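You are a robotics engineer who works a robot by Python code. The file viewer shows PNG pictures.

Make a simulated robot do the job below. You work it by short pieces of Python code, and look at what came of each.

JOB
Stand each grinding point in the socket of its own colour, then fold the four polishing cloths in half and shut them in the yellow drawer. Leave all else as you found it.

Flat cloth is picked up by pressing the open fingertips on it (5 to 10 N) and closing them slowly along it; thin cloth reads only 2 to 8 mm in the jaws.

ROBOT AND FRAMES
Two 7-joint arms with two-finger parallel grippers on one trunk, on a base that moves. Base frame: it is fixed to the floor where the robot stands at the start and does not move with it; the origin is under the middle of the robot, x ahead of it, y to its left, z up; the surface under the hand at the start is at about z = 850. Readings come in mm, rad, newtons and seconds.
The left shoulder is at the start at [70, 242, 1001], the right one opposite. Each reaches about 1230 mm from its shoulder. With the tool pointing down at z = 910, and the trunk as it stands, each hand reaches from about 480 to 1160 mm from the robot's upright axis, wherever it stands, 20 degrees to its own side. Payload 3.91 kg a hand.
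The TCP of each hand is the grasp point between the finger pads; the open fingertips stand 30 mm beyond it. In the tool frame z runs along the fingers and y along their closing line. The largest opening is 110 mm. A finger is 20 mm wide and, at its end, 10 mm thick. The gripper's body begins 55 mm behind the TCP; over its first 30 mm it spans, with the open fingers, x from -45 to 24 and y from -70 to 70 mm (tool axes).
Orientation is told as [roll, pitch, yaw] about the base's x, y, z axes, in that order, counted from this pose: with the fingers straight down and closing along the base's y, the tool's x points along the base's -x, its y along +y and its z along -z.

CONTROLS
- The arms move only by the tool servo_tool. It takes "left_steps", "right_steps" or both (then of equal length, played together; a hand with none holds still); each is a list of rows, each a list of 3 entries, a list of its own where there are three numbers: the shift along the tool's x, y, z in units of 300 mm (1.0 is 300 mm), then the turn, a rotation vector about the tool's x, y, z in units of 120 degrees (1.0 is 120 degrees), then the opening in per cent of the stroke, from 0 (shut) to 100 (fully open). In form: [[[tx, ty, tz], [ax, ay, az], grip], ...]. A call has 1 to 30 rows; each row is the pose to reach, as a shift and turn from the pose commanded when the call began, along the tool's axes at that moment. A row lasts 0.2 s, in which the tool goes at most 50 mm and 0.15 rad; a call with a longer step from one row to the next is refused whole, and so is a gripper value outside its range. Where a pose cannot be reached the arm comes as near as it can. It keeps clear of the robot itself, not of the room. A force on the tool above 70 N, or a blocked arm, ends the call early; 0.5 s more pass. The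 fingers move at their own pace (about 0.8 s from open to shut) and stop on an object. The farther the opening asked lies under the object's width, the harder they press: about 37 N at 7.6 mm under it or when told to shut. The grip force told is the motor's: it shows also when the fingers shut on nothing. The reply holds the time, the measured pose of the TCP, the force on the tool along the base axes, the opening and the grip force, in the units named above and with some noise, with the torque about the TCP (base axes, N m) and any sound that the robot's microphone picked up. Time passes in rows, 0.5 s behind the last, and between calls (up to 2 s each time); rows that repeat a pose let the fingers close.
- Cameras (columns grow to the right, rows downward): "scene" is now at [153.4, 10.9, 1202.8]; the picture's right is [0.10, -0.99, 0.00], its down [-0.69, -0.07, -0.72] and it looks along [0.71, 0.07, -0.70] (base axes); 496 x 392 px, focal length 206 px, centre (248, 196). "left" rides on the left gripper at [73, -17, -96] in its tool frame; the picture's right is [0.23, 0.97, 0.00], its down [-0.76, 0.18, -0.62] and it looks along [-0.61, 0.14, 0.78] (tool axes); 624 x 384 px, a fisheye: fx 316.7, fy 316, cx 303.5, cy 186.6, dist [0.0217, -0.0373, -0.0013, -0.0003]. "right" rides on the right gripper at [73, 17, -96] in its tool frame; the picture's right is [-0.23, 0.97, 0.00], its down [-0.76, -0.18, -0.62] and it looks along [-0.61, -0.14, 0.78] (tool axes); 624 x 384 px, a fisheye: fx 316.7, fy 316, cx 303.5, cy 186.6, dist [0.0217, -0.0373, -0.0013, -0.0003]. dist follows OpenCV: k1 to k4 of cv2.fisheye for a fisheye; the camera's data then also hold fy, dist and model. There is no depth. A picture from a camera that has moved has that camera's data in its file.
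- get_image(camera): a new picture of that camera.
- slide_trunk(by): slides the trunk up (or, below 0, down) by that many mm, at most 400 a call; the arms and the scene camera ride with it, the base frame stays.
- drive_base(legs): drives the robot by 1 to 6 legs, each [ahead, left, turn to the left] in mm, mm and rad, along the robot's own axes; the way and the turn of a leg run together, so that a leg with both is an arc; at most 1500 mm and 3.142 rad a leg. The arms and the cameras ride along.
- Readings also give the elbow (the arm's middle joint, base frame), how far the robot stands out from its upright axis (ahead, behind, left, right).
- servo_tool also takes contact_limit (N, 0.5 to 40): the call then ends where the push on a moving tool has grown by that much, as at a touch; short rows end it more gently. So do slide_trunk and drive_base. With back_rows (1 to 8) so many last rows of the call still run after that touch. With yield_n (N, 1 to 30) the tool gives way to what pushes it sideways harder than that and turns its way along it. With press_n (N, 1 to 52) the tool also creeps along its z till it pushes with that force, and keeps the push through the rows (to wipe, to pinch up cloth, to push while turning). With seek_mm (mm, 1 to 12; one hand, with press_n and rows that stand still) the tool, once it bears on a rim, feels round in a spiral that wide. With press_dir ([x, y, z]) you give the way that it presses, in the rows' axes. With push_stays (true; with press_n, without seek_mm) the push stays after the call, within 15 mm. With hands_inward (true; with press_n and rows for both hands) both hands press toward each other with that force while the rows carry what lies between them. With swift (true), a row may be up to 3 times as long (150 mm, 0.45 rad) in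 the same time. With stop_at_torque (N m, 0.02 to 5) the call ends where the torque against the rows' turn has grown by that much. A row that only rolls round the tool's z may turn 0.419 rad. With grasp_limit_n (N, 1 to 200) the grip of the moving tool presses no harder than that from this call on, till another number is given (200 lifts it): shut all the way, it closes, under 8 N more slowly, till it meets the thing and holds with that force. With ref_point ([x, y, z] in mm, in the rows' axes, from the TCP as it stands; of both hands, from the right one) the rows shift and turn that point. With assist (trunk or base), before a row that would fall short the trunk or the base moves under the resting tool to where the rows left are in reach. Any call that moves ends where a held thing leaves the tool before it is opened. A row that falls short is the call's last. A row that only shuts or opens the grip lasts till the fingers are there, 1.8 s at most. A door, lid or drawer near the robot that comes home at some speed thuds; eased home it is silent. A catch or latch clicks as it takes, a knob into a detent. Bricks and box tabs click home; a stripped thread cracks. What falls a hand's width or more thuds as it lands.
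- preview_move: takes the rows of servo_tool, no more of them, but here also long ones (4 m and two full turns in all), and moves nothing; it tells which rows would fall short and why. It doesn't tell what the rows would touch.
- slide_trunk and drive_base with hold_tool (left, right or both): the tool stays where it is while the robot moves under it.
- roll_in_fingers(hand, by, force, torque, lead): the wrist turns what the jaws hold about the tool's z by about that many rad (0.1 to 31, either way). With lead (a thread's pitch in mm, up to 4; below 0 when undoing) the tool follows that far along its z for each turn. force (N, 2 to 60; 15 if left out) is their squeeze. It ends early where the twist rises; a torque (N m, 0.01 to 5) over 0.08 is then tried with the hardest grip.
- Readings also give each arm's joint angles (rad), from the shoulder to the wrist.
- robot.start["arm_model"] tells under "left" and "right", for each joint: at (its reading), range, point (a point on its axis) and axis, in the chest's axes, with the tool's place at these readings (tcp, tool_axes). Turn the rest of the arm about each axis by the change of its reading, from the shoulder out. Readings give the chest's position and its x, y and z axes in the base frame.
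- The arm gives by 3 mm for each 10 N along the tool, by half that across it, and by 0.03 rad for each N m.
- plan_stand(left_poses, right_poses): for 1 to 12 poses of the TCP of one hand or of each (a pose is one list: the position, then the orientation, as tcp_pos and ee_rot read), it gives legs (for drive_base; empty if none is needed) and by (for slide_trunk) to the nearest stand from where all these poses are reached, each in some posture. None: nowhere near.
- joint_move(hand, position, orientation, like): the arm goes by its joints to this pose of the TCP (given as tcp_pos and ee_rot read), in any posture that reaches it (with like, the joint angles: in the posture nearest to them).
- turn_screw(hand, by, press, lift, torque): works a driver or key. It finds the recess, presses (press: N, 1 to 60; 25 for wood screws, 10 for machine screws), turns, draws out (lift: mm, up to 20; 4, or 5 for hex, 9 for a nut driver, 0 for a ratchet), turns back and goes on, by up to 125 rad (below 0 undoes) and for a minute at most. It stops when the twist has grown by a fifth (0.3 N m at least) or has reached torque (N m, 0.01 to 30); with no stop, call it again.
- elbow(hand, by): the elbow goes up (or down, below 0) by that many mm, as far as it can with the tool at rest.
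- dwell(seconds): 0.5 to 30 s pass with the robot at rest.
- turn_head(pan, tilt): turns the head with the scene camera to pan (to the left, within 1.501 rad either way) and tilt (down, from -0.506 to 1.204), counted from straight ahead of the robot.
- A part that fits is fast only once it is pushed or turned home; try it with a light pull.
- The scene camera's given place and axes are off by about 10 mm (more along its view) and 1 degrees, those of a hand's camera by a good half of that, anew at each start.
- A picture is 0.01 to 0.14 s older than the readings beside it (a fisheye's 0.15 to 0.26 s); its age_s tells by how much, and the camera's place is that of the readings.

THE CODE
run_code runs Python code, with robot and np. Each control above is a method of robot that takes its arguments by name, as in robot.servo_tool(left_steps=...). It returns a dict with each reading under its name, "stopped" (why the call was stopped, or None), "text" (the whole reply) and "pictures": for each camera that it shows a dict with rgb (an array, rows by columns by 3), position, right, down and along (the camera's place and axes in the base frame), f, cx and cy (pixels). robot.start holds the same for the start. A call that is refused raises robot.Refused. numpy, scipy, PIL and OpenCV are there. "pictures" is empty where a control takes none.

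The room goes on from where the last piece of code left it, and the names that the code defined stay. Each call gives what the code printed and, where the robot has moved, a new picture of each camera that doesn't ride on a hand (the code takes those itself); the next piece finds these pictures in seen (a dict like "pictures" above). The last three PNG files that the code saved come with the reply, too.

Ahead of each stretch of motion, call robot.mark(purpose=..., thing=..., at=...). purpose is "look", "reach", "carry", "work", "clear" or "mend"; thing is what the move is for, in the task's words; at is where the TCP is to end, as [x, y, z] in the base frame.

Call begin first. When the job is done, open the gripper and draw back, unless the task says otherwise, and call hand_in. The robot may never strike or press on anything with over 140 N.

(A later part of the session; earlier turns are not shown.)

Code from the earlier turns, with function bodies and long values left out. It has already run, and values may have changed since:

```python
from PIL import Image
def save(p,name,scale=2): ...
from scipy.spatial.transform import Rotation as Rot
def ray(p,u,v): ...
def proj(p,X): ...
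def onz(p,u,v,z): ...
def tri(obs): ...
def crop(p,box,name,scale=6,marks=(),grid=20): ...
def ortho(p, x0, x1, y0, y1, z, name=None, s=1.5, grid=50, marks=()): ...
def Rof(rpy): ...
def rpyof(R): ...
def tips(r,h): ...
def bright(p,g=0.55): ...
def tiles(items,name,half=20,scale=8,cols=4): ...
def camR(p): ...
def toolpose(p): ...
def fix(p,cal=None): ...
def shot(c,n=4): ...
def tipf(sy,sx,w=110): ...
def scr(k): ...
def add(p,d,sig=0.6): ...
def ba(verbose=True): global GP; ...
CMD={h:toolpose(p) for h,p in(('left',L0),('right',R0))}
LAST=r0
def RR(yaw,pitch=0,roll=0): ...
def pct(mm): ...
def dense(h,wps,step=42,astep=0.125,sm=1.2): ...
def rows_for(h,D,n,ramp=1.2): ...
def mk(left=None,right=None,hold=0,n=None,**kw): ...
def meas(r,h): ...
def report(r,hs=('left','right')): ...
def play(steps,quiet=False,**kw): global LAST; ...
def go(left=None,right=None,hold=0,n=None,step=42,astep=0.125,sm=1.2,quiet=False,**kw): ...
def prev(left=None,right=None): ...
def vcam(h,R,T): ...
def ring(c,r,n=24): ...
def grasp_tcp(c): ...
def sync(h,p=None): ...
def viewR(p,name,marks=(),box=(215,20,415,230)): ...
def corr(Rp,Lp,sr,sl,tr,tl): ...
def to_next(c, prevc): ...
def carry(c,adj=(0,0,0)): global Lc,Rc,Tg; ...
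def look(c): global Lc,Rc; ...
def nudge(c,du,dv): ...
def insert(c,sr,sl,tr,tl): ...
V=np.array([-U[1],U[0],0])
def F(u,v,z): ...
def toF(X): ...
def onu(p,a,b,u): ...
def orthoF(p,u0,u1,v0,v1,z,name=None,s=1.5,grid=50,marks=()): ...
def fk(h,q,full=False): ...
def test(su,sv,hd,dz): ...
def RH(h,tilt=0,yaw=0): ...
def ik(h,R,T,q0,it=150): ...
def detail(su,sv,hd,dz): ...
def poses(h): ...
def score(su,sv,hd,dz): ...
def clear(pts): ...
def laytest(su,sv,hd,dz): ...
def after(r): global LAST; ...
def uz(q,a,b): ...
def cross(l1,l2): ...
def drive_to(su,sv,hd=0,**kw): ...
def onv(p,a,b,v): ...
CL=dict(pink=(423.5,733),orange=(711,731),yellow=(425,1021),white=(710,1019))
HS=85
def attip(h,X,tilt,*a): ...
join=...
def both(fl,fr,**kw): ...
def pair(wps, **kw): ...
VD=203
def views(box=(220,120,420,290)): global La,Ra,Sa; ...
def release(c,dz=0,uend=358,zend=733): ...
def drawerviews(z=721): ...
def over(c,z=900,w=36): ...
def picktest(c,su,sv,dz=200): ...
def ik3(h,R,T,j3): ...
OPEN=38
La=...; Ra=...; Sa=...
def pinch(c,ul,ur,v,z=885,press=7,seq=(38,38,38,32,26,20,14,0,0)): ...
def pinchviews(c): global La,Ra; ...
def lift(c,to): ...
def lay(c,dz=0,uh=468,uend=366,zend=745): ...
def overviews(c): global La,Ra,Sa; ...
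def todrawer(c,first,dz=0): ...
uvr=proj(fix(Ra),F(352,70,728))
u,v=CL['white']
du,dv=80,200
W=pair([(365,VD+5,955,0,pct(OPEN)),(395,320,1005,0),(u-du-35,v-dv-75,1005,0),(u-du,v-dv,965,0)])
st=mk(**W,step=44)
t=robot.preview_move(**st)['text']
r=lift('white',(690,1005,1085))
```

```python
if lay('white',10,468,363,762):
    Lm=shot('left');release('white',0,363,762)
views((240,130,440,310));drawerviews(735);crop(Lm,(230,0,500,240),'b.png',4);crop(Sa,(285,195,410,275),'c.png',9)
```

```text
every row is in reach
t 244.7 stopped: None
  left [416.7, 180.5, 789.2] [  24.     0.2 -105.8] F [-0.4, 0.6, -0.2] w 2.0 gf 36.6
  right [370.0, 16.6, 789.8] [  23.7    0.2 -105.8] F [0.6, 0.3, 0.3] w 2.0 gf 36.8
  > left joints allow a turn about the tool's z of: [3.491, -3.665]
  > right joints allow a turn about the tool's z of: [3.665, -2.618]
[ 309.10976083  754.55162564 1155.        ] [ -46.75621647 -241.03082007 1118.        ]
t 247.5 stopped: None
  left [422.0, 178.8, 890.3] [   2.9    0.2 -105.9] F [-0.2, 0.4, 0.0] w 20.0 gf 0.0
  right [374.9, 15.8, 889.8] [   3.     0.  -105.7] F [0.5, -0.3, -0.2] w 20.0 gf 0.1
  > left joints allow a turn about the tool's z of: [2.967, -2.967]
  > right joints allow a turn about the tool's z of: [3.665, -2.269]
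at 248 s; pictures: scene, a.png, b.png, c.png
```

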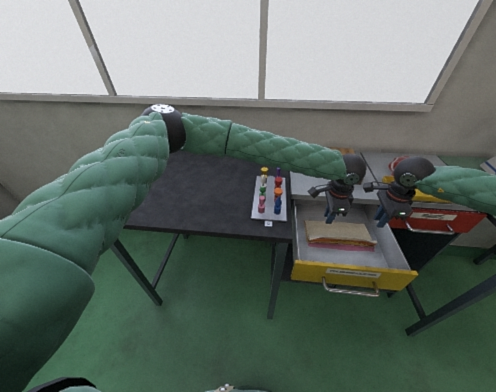

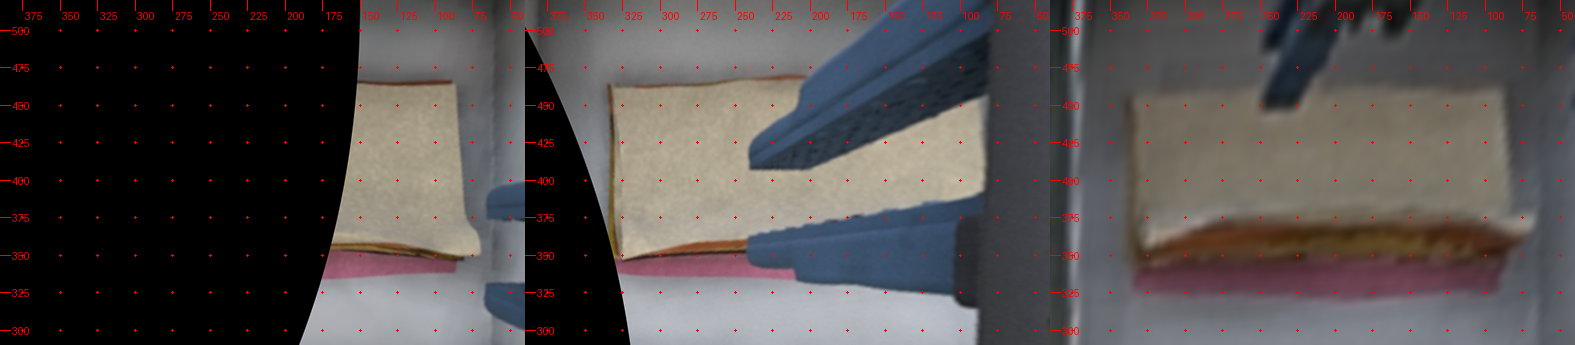

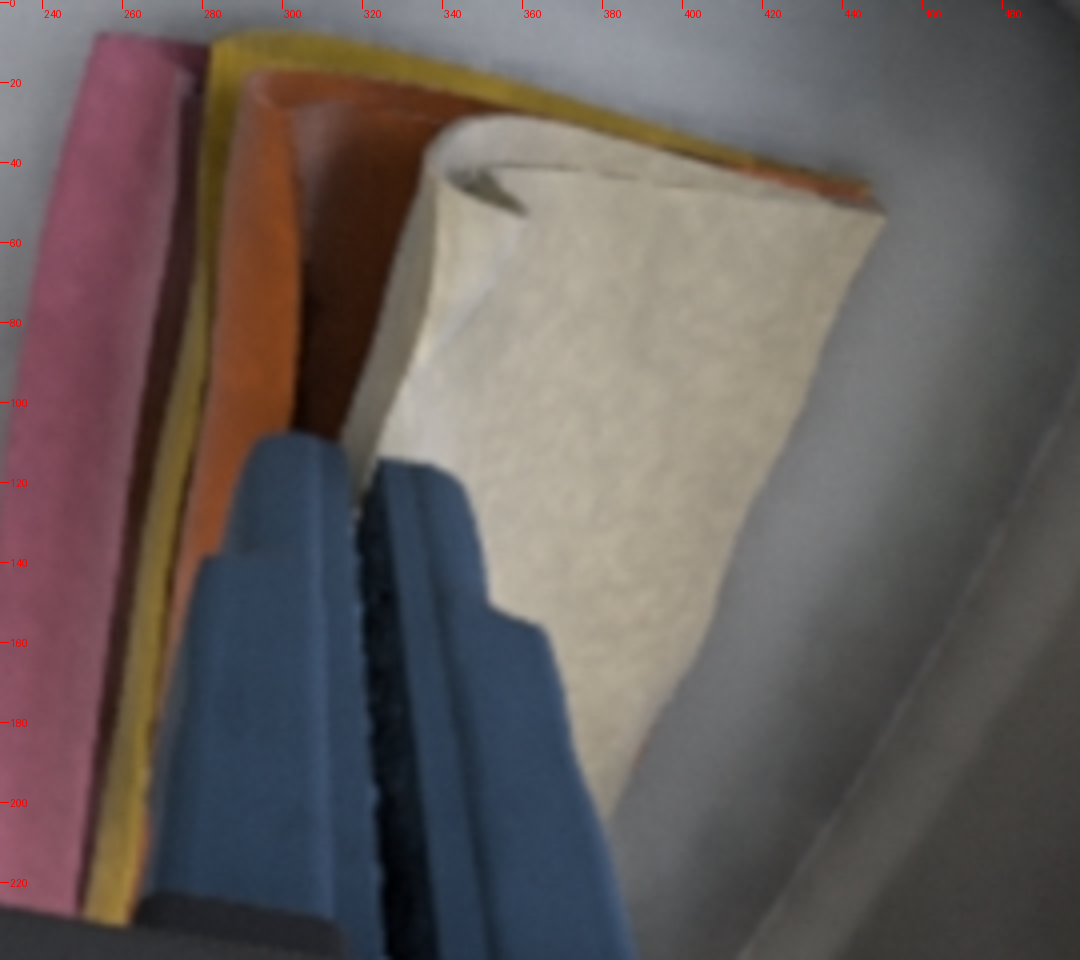

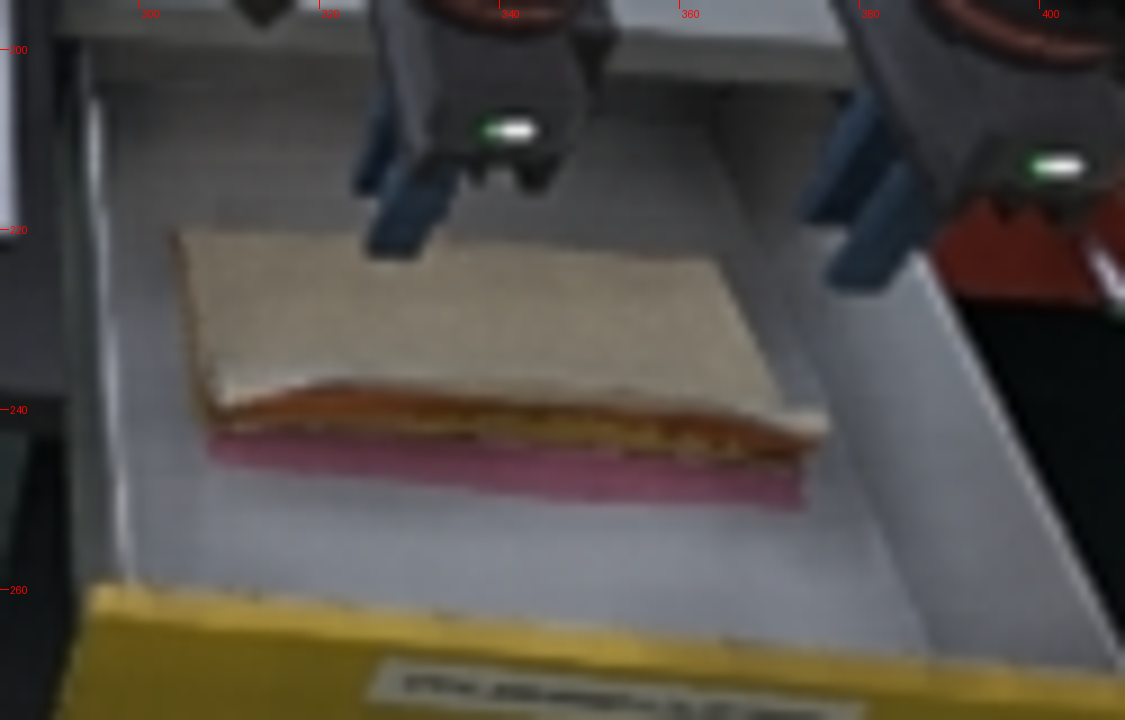

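```python
for i,p in enumerate((La,Ra)): crop(bright(p,.85),(240,0,460,250),f'/tmp/{i+1}.png',3,grid=20)
join('a.png')
qr,ql,qs=fix(Ra),fix(La),fix(Sa)
for n,q_,X,s in(('fold R',qr,F(351,70,735),(376.5,242.7)),('hem R',qr,F(464,87,735),(363.5,223.5)),('hem L',ql,F(462,332,735),(304.5,220.3)),('fold L',ql,F(347,326,735),(309,239.5))):
    Y,e=tri([(q_,*proj(q_,X)),(qs,*s)]);print(n,toF(Y).round(),e)
```

```text
fold R [352.  80. 753.] [array([-0. , -1.5]), array([ 0.4, -0. ])]
hem R [468.  84. 727.] [array([ 0.1, -0.6]), array([0.1, 0. ])]
hem L [471. 330. 717.] [array([-0.2,  0.2]), array([-0.1, -0. ])]
fold L [347. 329. 747.] [array([ 1. , -1.9]), array([0.4, 0.1])]
at 248 s; pictures: a.png
```

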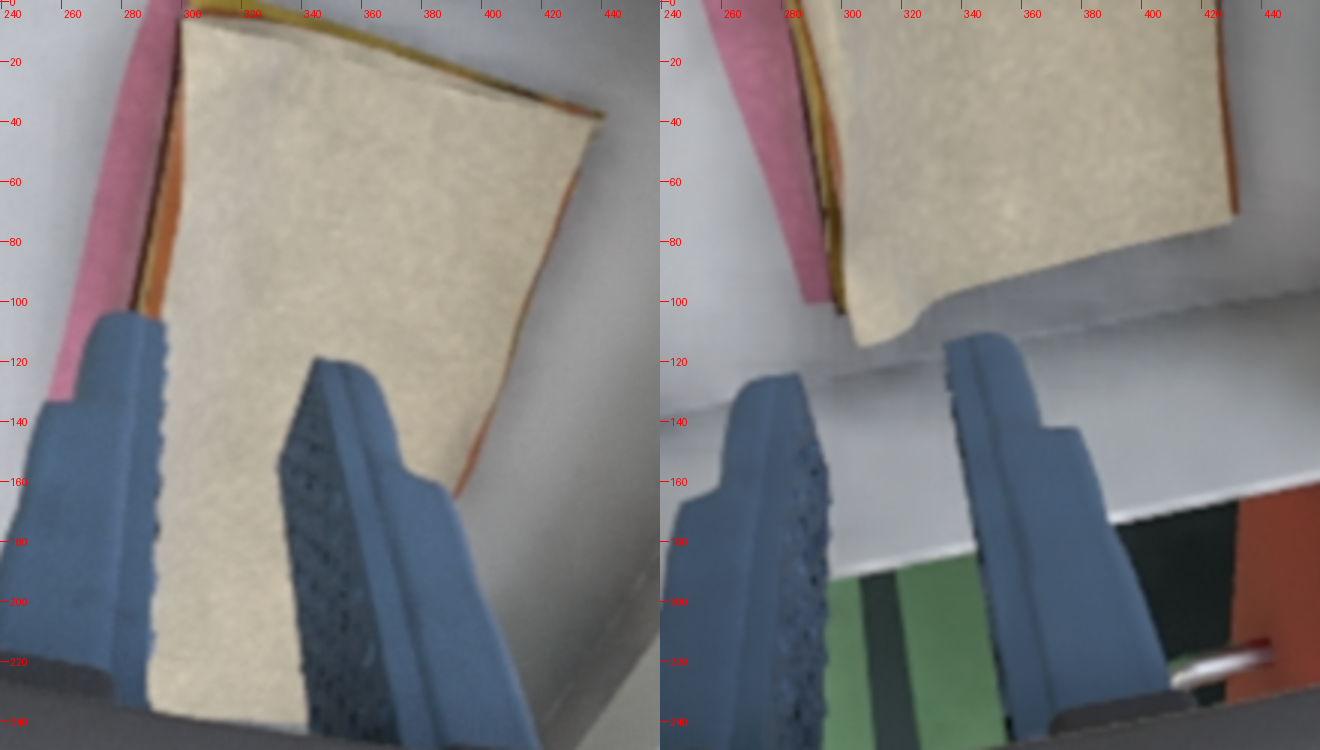

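```python
sync('left');sync('right')
barO=F(159.3,221.3,748)
def atbar(X,tilt,*a):
    R=RH('right',tilt);return (X+13*R[:,2]-30*R[:,2],R)+a
Lw=[attip('left',F(350,300,960),0),attip('left',F(310,420,1030),0,100),attip('left',F(260,690,1030),0)]
Rw=[attip('right',F(300,130,880),3,pct(32)),attip('right',F(190,190,878),5),attip('right',F(146,221,845),7),attip('right',F(153,221,785),12,None,28),atbar(barO,14,None,18)]
st=mk(Lw,Rw,sm=0.9);t=robot.preview_move(**st)['text'];print(len(st['left_steps']),t)
if t.startswith('every'):
    robot.mark(purpose='reach',thing='yellow drawer',at=Rw[-1][0].tolist())
    play(st);Ra=shot('right')
    crop(bright(Ra,.8),(100,0,524,300),'a.png',2,marks=proj(fix(Ra),np.array([barO+V*k for k in(-60,-30,0,30)])),grid=50)
```

```text
14 right hand would fall short: row 7, 8, 9 (row 7: joint 4 at its end (1 is at the shoulder); short by 7.0 mm and 0.0 rad; another posture of the arm reaches the last pose; with assist the robot looks for a place from which the rows are in reach)
at 248 s; pictures: scene
```

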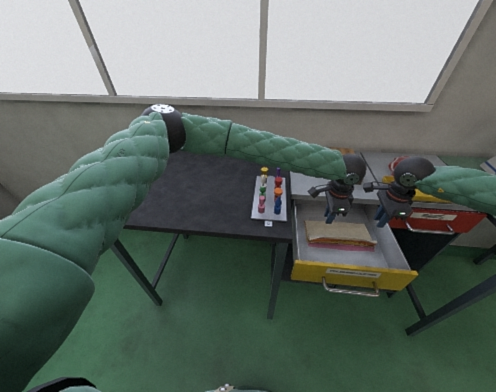

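```python
Rw=[attip('right',F(300,130,872),1,pct(30)),attip('right',F(200,190,862),0),attip('right',F(156,221,835),0),attip('right',F(157,221,785),6,None,28),atbar(barO,14,None,18)]
st=mk(Lw,Rw,sm=0.8);t=robot.preview_move(**st)['text'];print(len(st['left_steps']),t)
R_,T_=CMD['right']
for row in st['right_steps']:
    Rr=R_@Rot.from_rotvec(np.array(row[1])*np.radians(120)).as_matrix();print(toF(T_+R_@np.array(row[0])*300+30*Rr[:,2]).round(),end=' ')
if t.startswith('every'):
    robot.mark(purpose='reach',thing='yellow drawer',at=Rw[-1][0].tolist())
    play(st);Ra=shot('right')
    crop(bright(Ra,.8),(100,0,524,300),'a.png',2,marks=proj(fix(Ra),np.array([barO+V*k for k in(-60,-30,0,30)])),grid=50)
```

```text
14 every row is in reach
[344. 121. 863.] [312. 128. 869.] [282. 141. 870.] [253. 158. 867.] [224. 175. 864.] [197. 193. 859.] [172. 210. 845.] [156. 221. 827.] [157. 221. 805.] [157. 221. 784.] [159. 221. 769.] [160. 221. 755.] [162. 221. 741.] [162. 221. 735.] t 251.3 stopped: None
  left [440.1, 593.6, 1058.6] [   0.    -0.1 -106. ] F [0.1, 0.1, 0.3] w 110.0 gf 0.0
  right [210.1, 170.5, 765.1] [  13.9   -0.3 -105.8] F [0.5, 0.1, 0.1] w 29.9 gf 0.1
  > left joints allow a turn about the tool's z of: [2.618, -3.142]
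  > right joints allow a turn about the tool's z of: [3.316, -3.142]
at 251 s; pictures: scene, a.png
```

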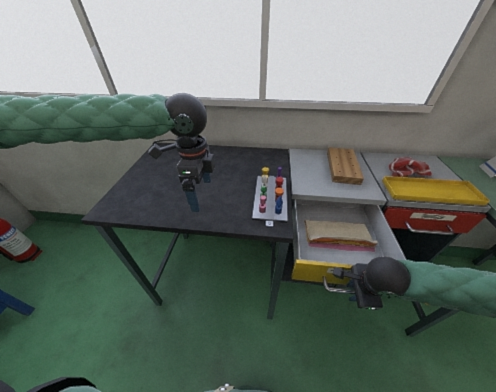

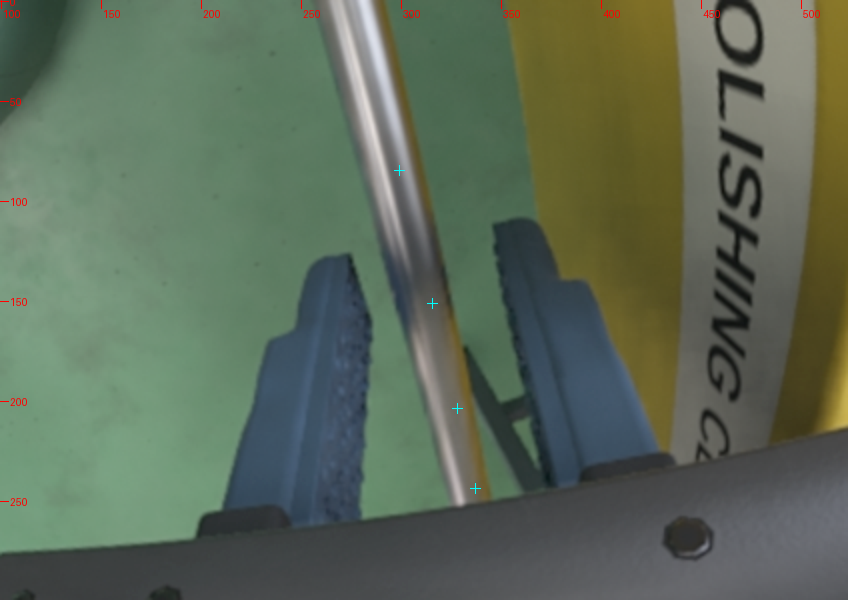

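```python
Rw=[atbar(F(290,219.5,748),22,pct(16)),atbar(F(420,217.7,748),28)]
st=mk(right=Rw,step=20);t=robot.preview_move(**st)['text'];print(t)
if t.startswith('every'):
    robot.mark(purpose='work',thing='yellow drawer',at=atbar(F(440,217.4,748),28)[0].tolist())
    r=play(st)
    if not r['stopped']:
        r=go(right=[atbar(F(448,217.3,748),28)],step=3,contact_limit=14)
    R_,T_=meas(r,'right');print('bar at',toF(T_+17*R_[:,2]).round(1))
    Ra=shot('right');save(Ra,'a.png');crop(shot('scene',6),(240,130,440,290),'b.png',5)
```

```text
every row is in reach
t 254.7 stopped: None
  right [455.1, 96.4, 762.6] [  27.5    0.  -106. ] F [-2.9, 2.3, -3.4] w 16.6 gf 2.5
  > right joints allow a turn about the tool's z of: [4.189, -3.142]
t 257.7 stopped: stopped in row 11 (right hand): the force on the tool changed by as much as was asked; the commanded pose now lies on the row's line, as far along as the tool got
  right [477.4, 89.8, 762.4] [  27.4    0.1 -106. ] F [-5.5, 2.0, -2.1] w 16.7 gf 3.3
  > right joints allow a turn about the tool's z of: [4.189, -3.142]
  > heard: thud
  > stopped in row 11 (right hand): the force on the tool changed by as much as was asked; the commanded pose now lies on the row's line, as far along as the tool got
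bar at [442.4 217.2 747.3]
at 258 s; pictures: scene, a.png, b.png
```

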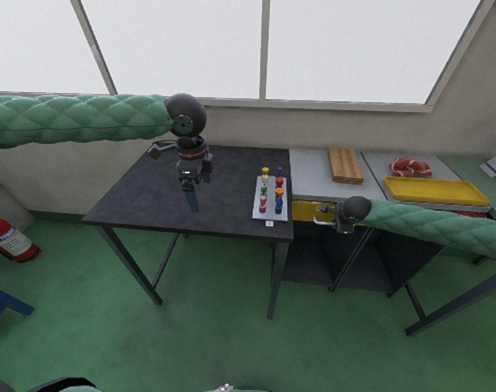

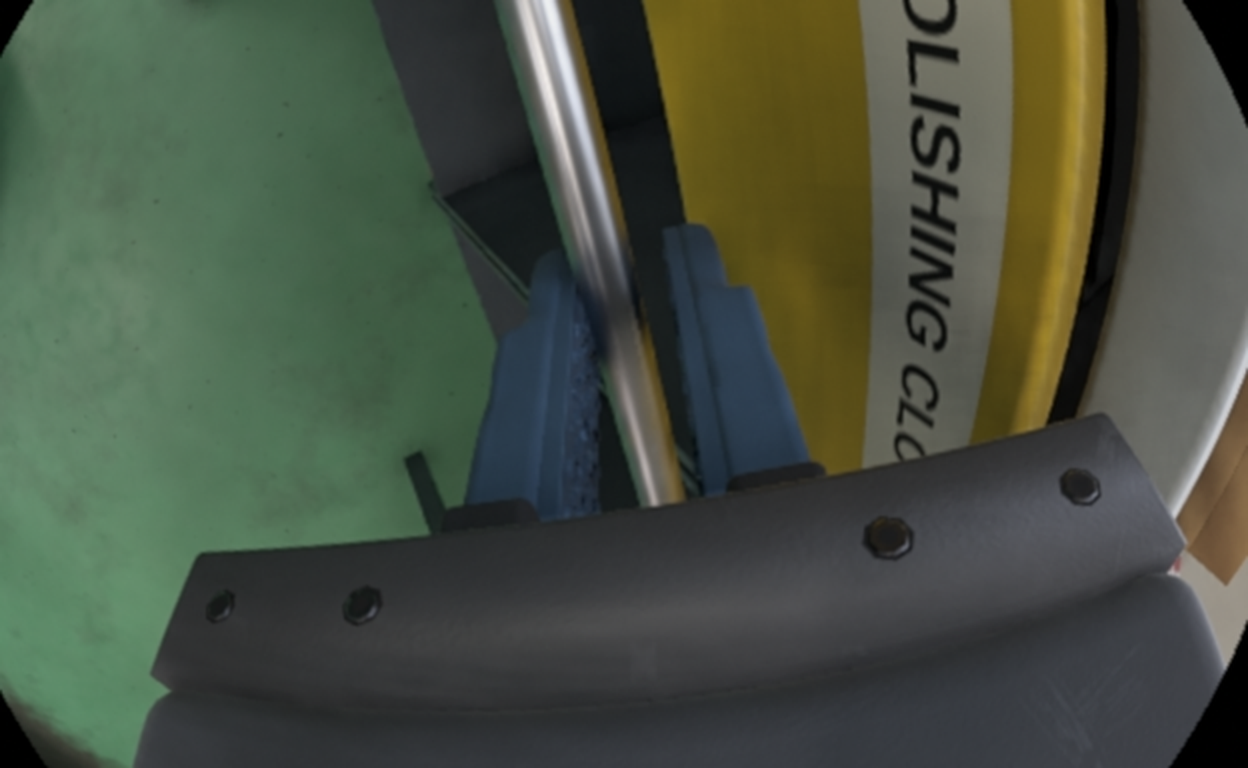

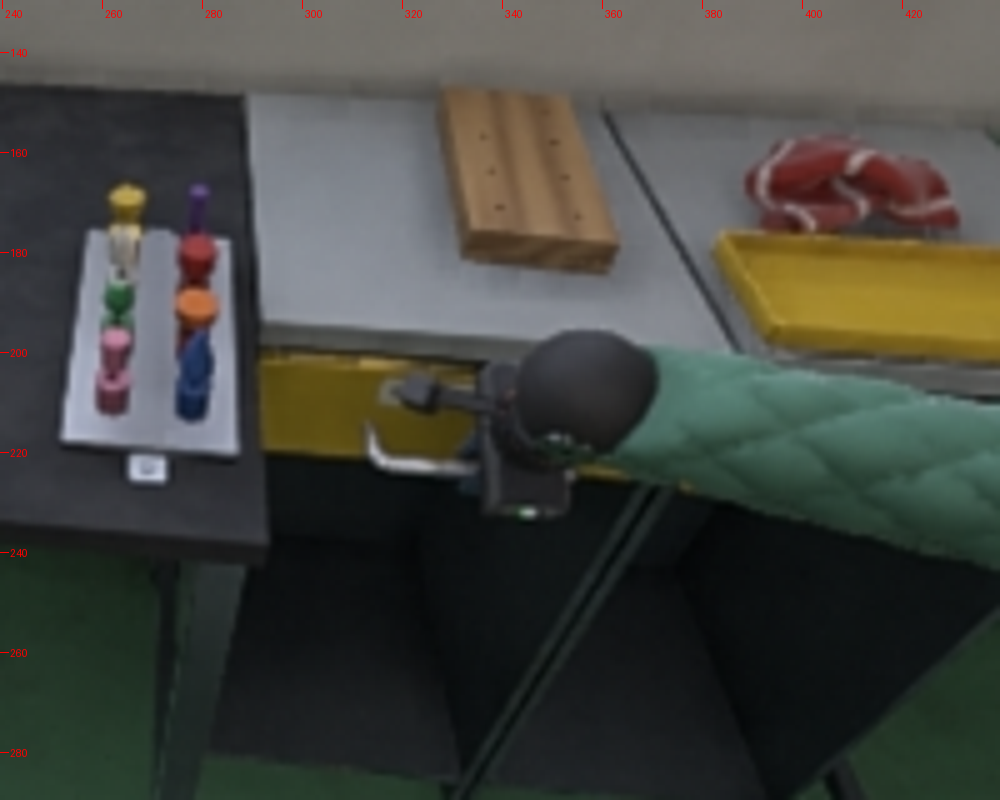

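```python
sync('right');R_,T_=CMD['right']
robot.mark(purpose='clear',thing='yellow drawer',at=F(280,110,1010).tolist())
go(right=[(T_-2*R_[:,1],R_,pct(32))],n=1,quiet=True)
Rw=[(T_-4*R_[:,1]-50*R_[:,2],R_,None,22),attip('right',F(365,190,880),14,100),attip('right',F(290,90,990),0)]
st=mk(right=Rw,sm=0.8);t=robot.preview_move(**st)['text'];print(t)
if t.startswith('every'): play(st)
Sf=shot('scene',10);save(Sf,'a.png',2.5)
crop(Sf,(240,150,400,250),'b.png',8,marks=proj(fix(Sf),np.array([F(481,298,750),F(481,138,746),F(438,218,748)])),grid=0)
Lf=shot('left');Rf=shot('right');Image.fromarray(np.ascontiguousarray(Lf['rgb'][::-1,::-1])).resize((1248,768),Image.LANCZOS).save('c.png')
```

```text
every row is in reach
t 261.7 stopped: None
  right [301.8, 7.6, 1019.8] [   0.5   -0.2 -105.7] F [0.6, -0.2, 0.0] w 110.0 gf 0.0
  > right joints allow a turn about the tool's z of: [3.665, -2.269]
at 262 s; pictures: scene, a.png, b.png, c.png
```

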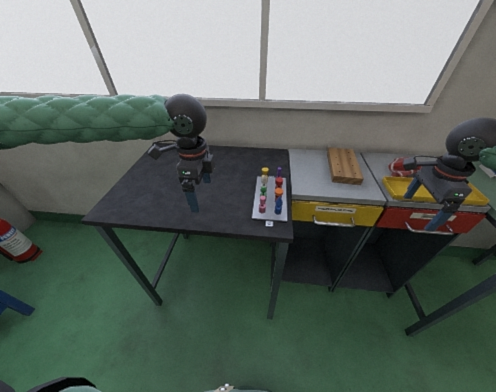

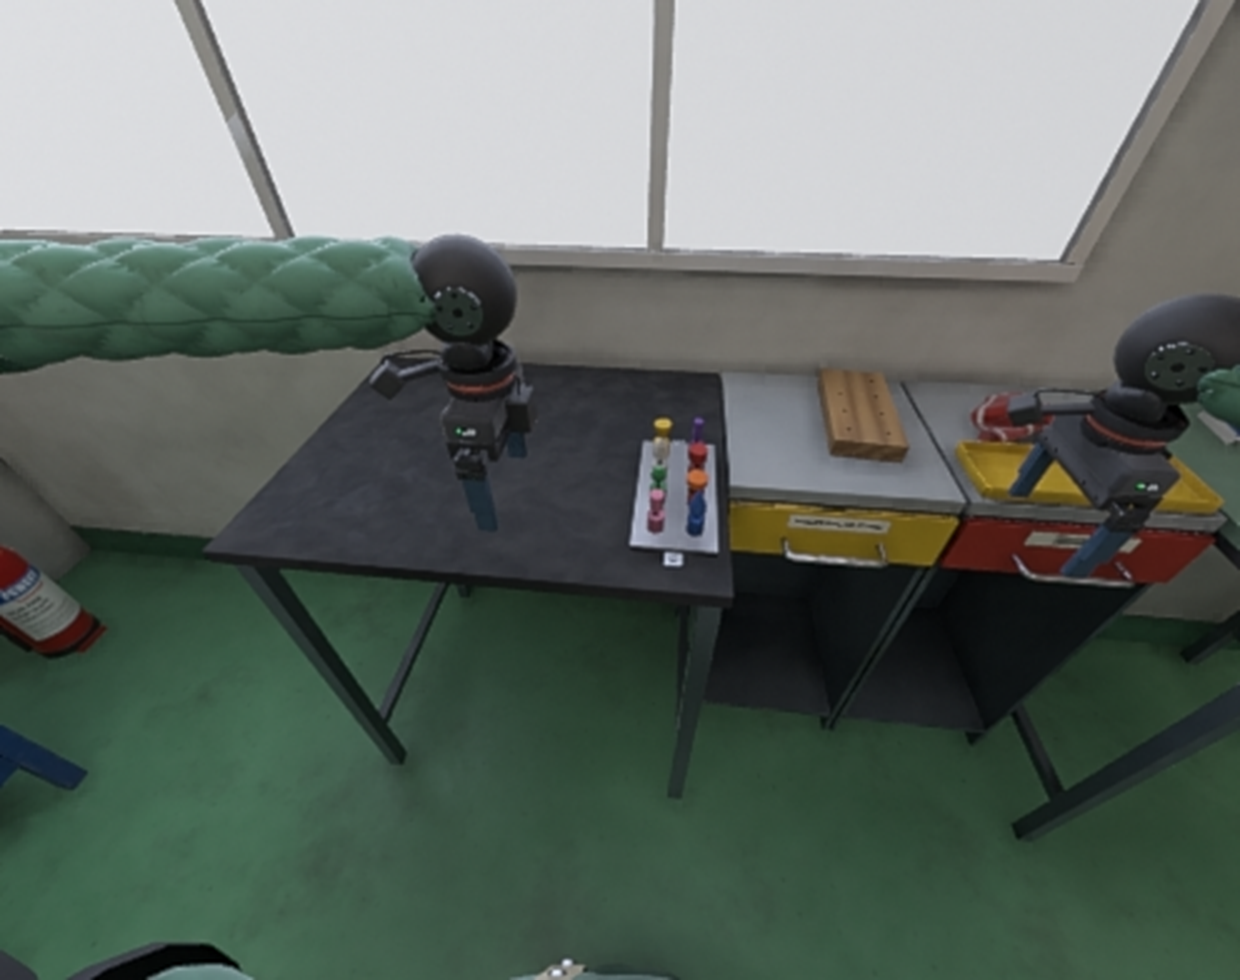

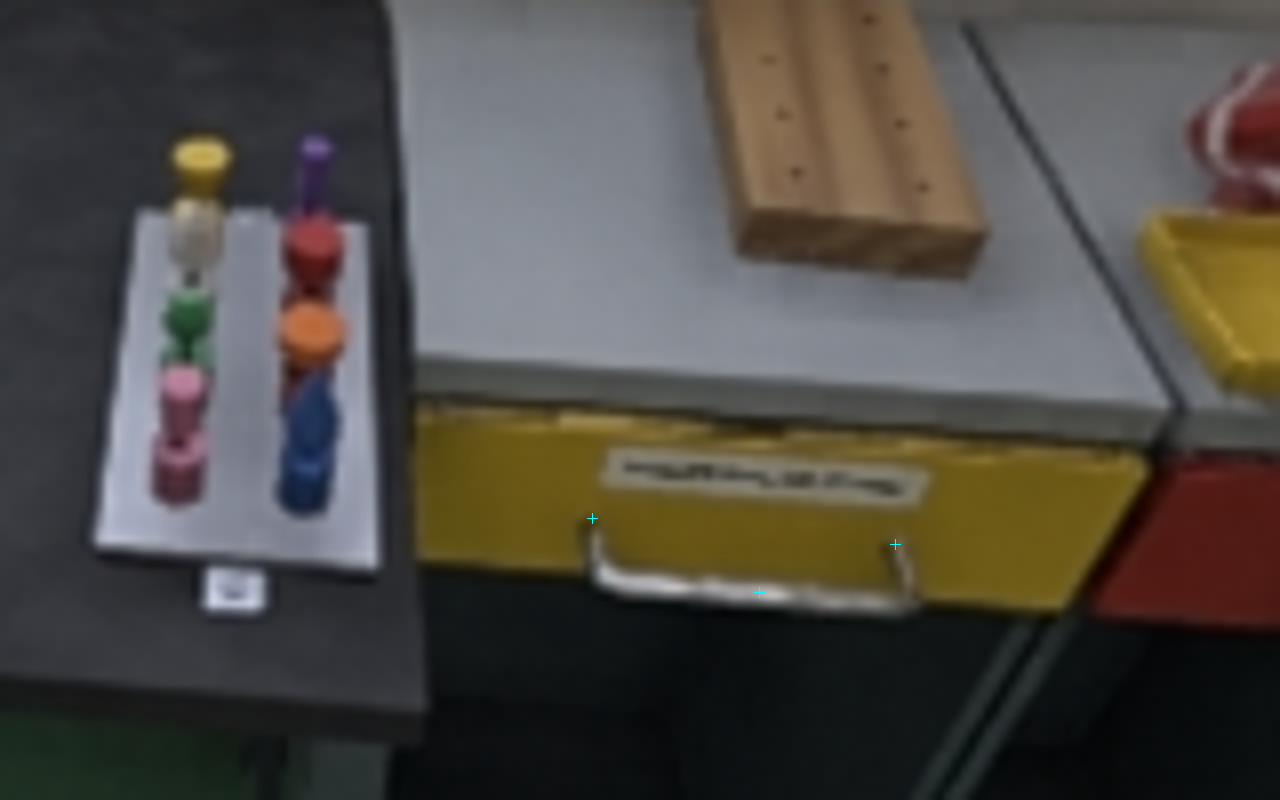

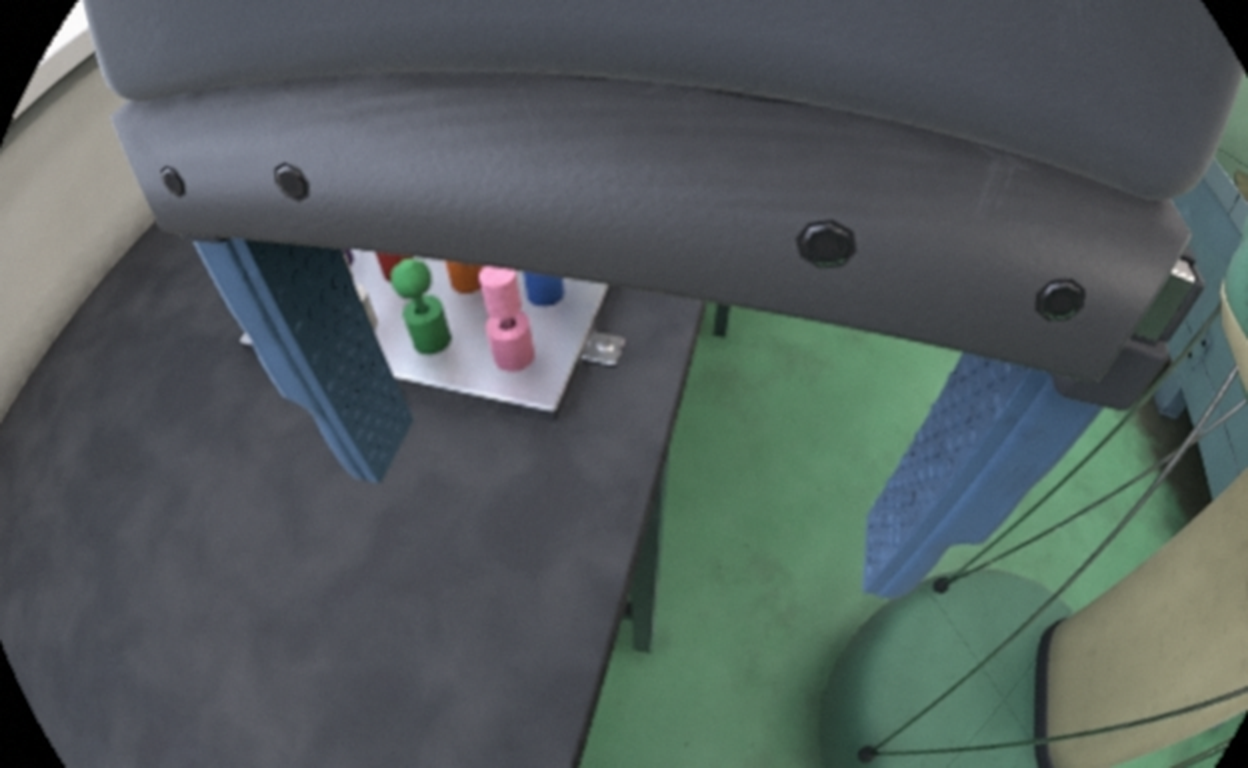

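Request:
hand_in()

```text
Handed in.
```

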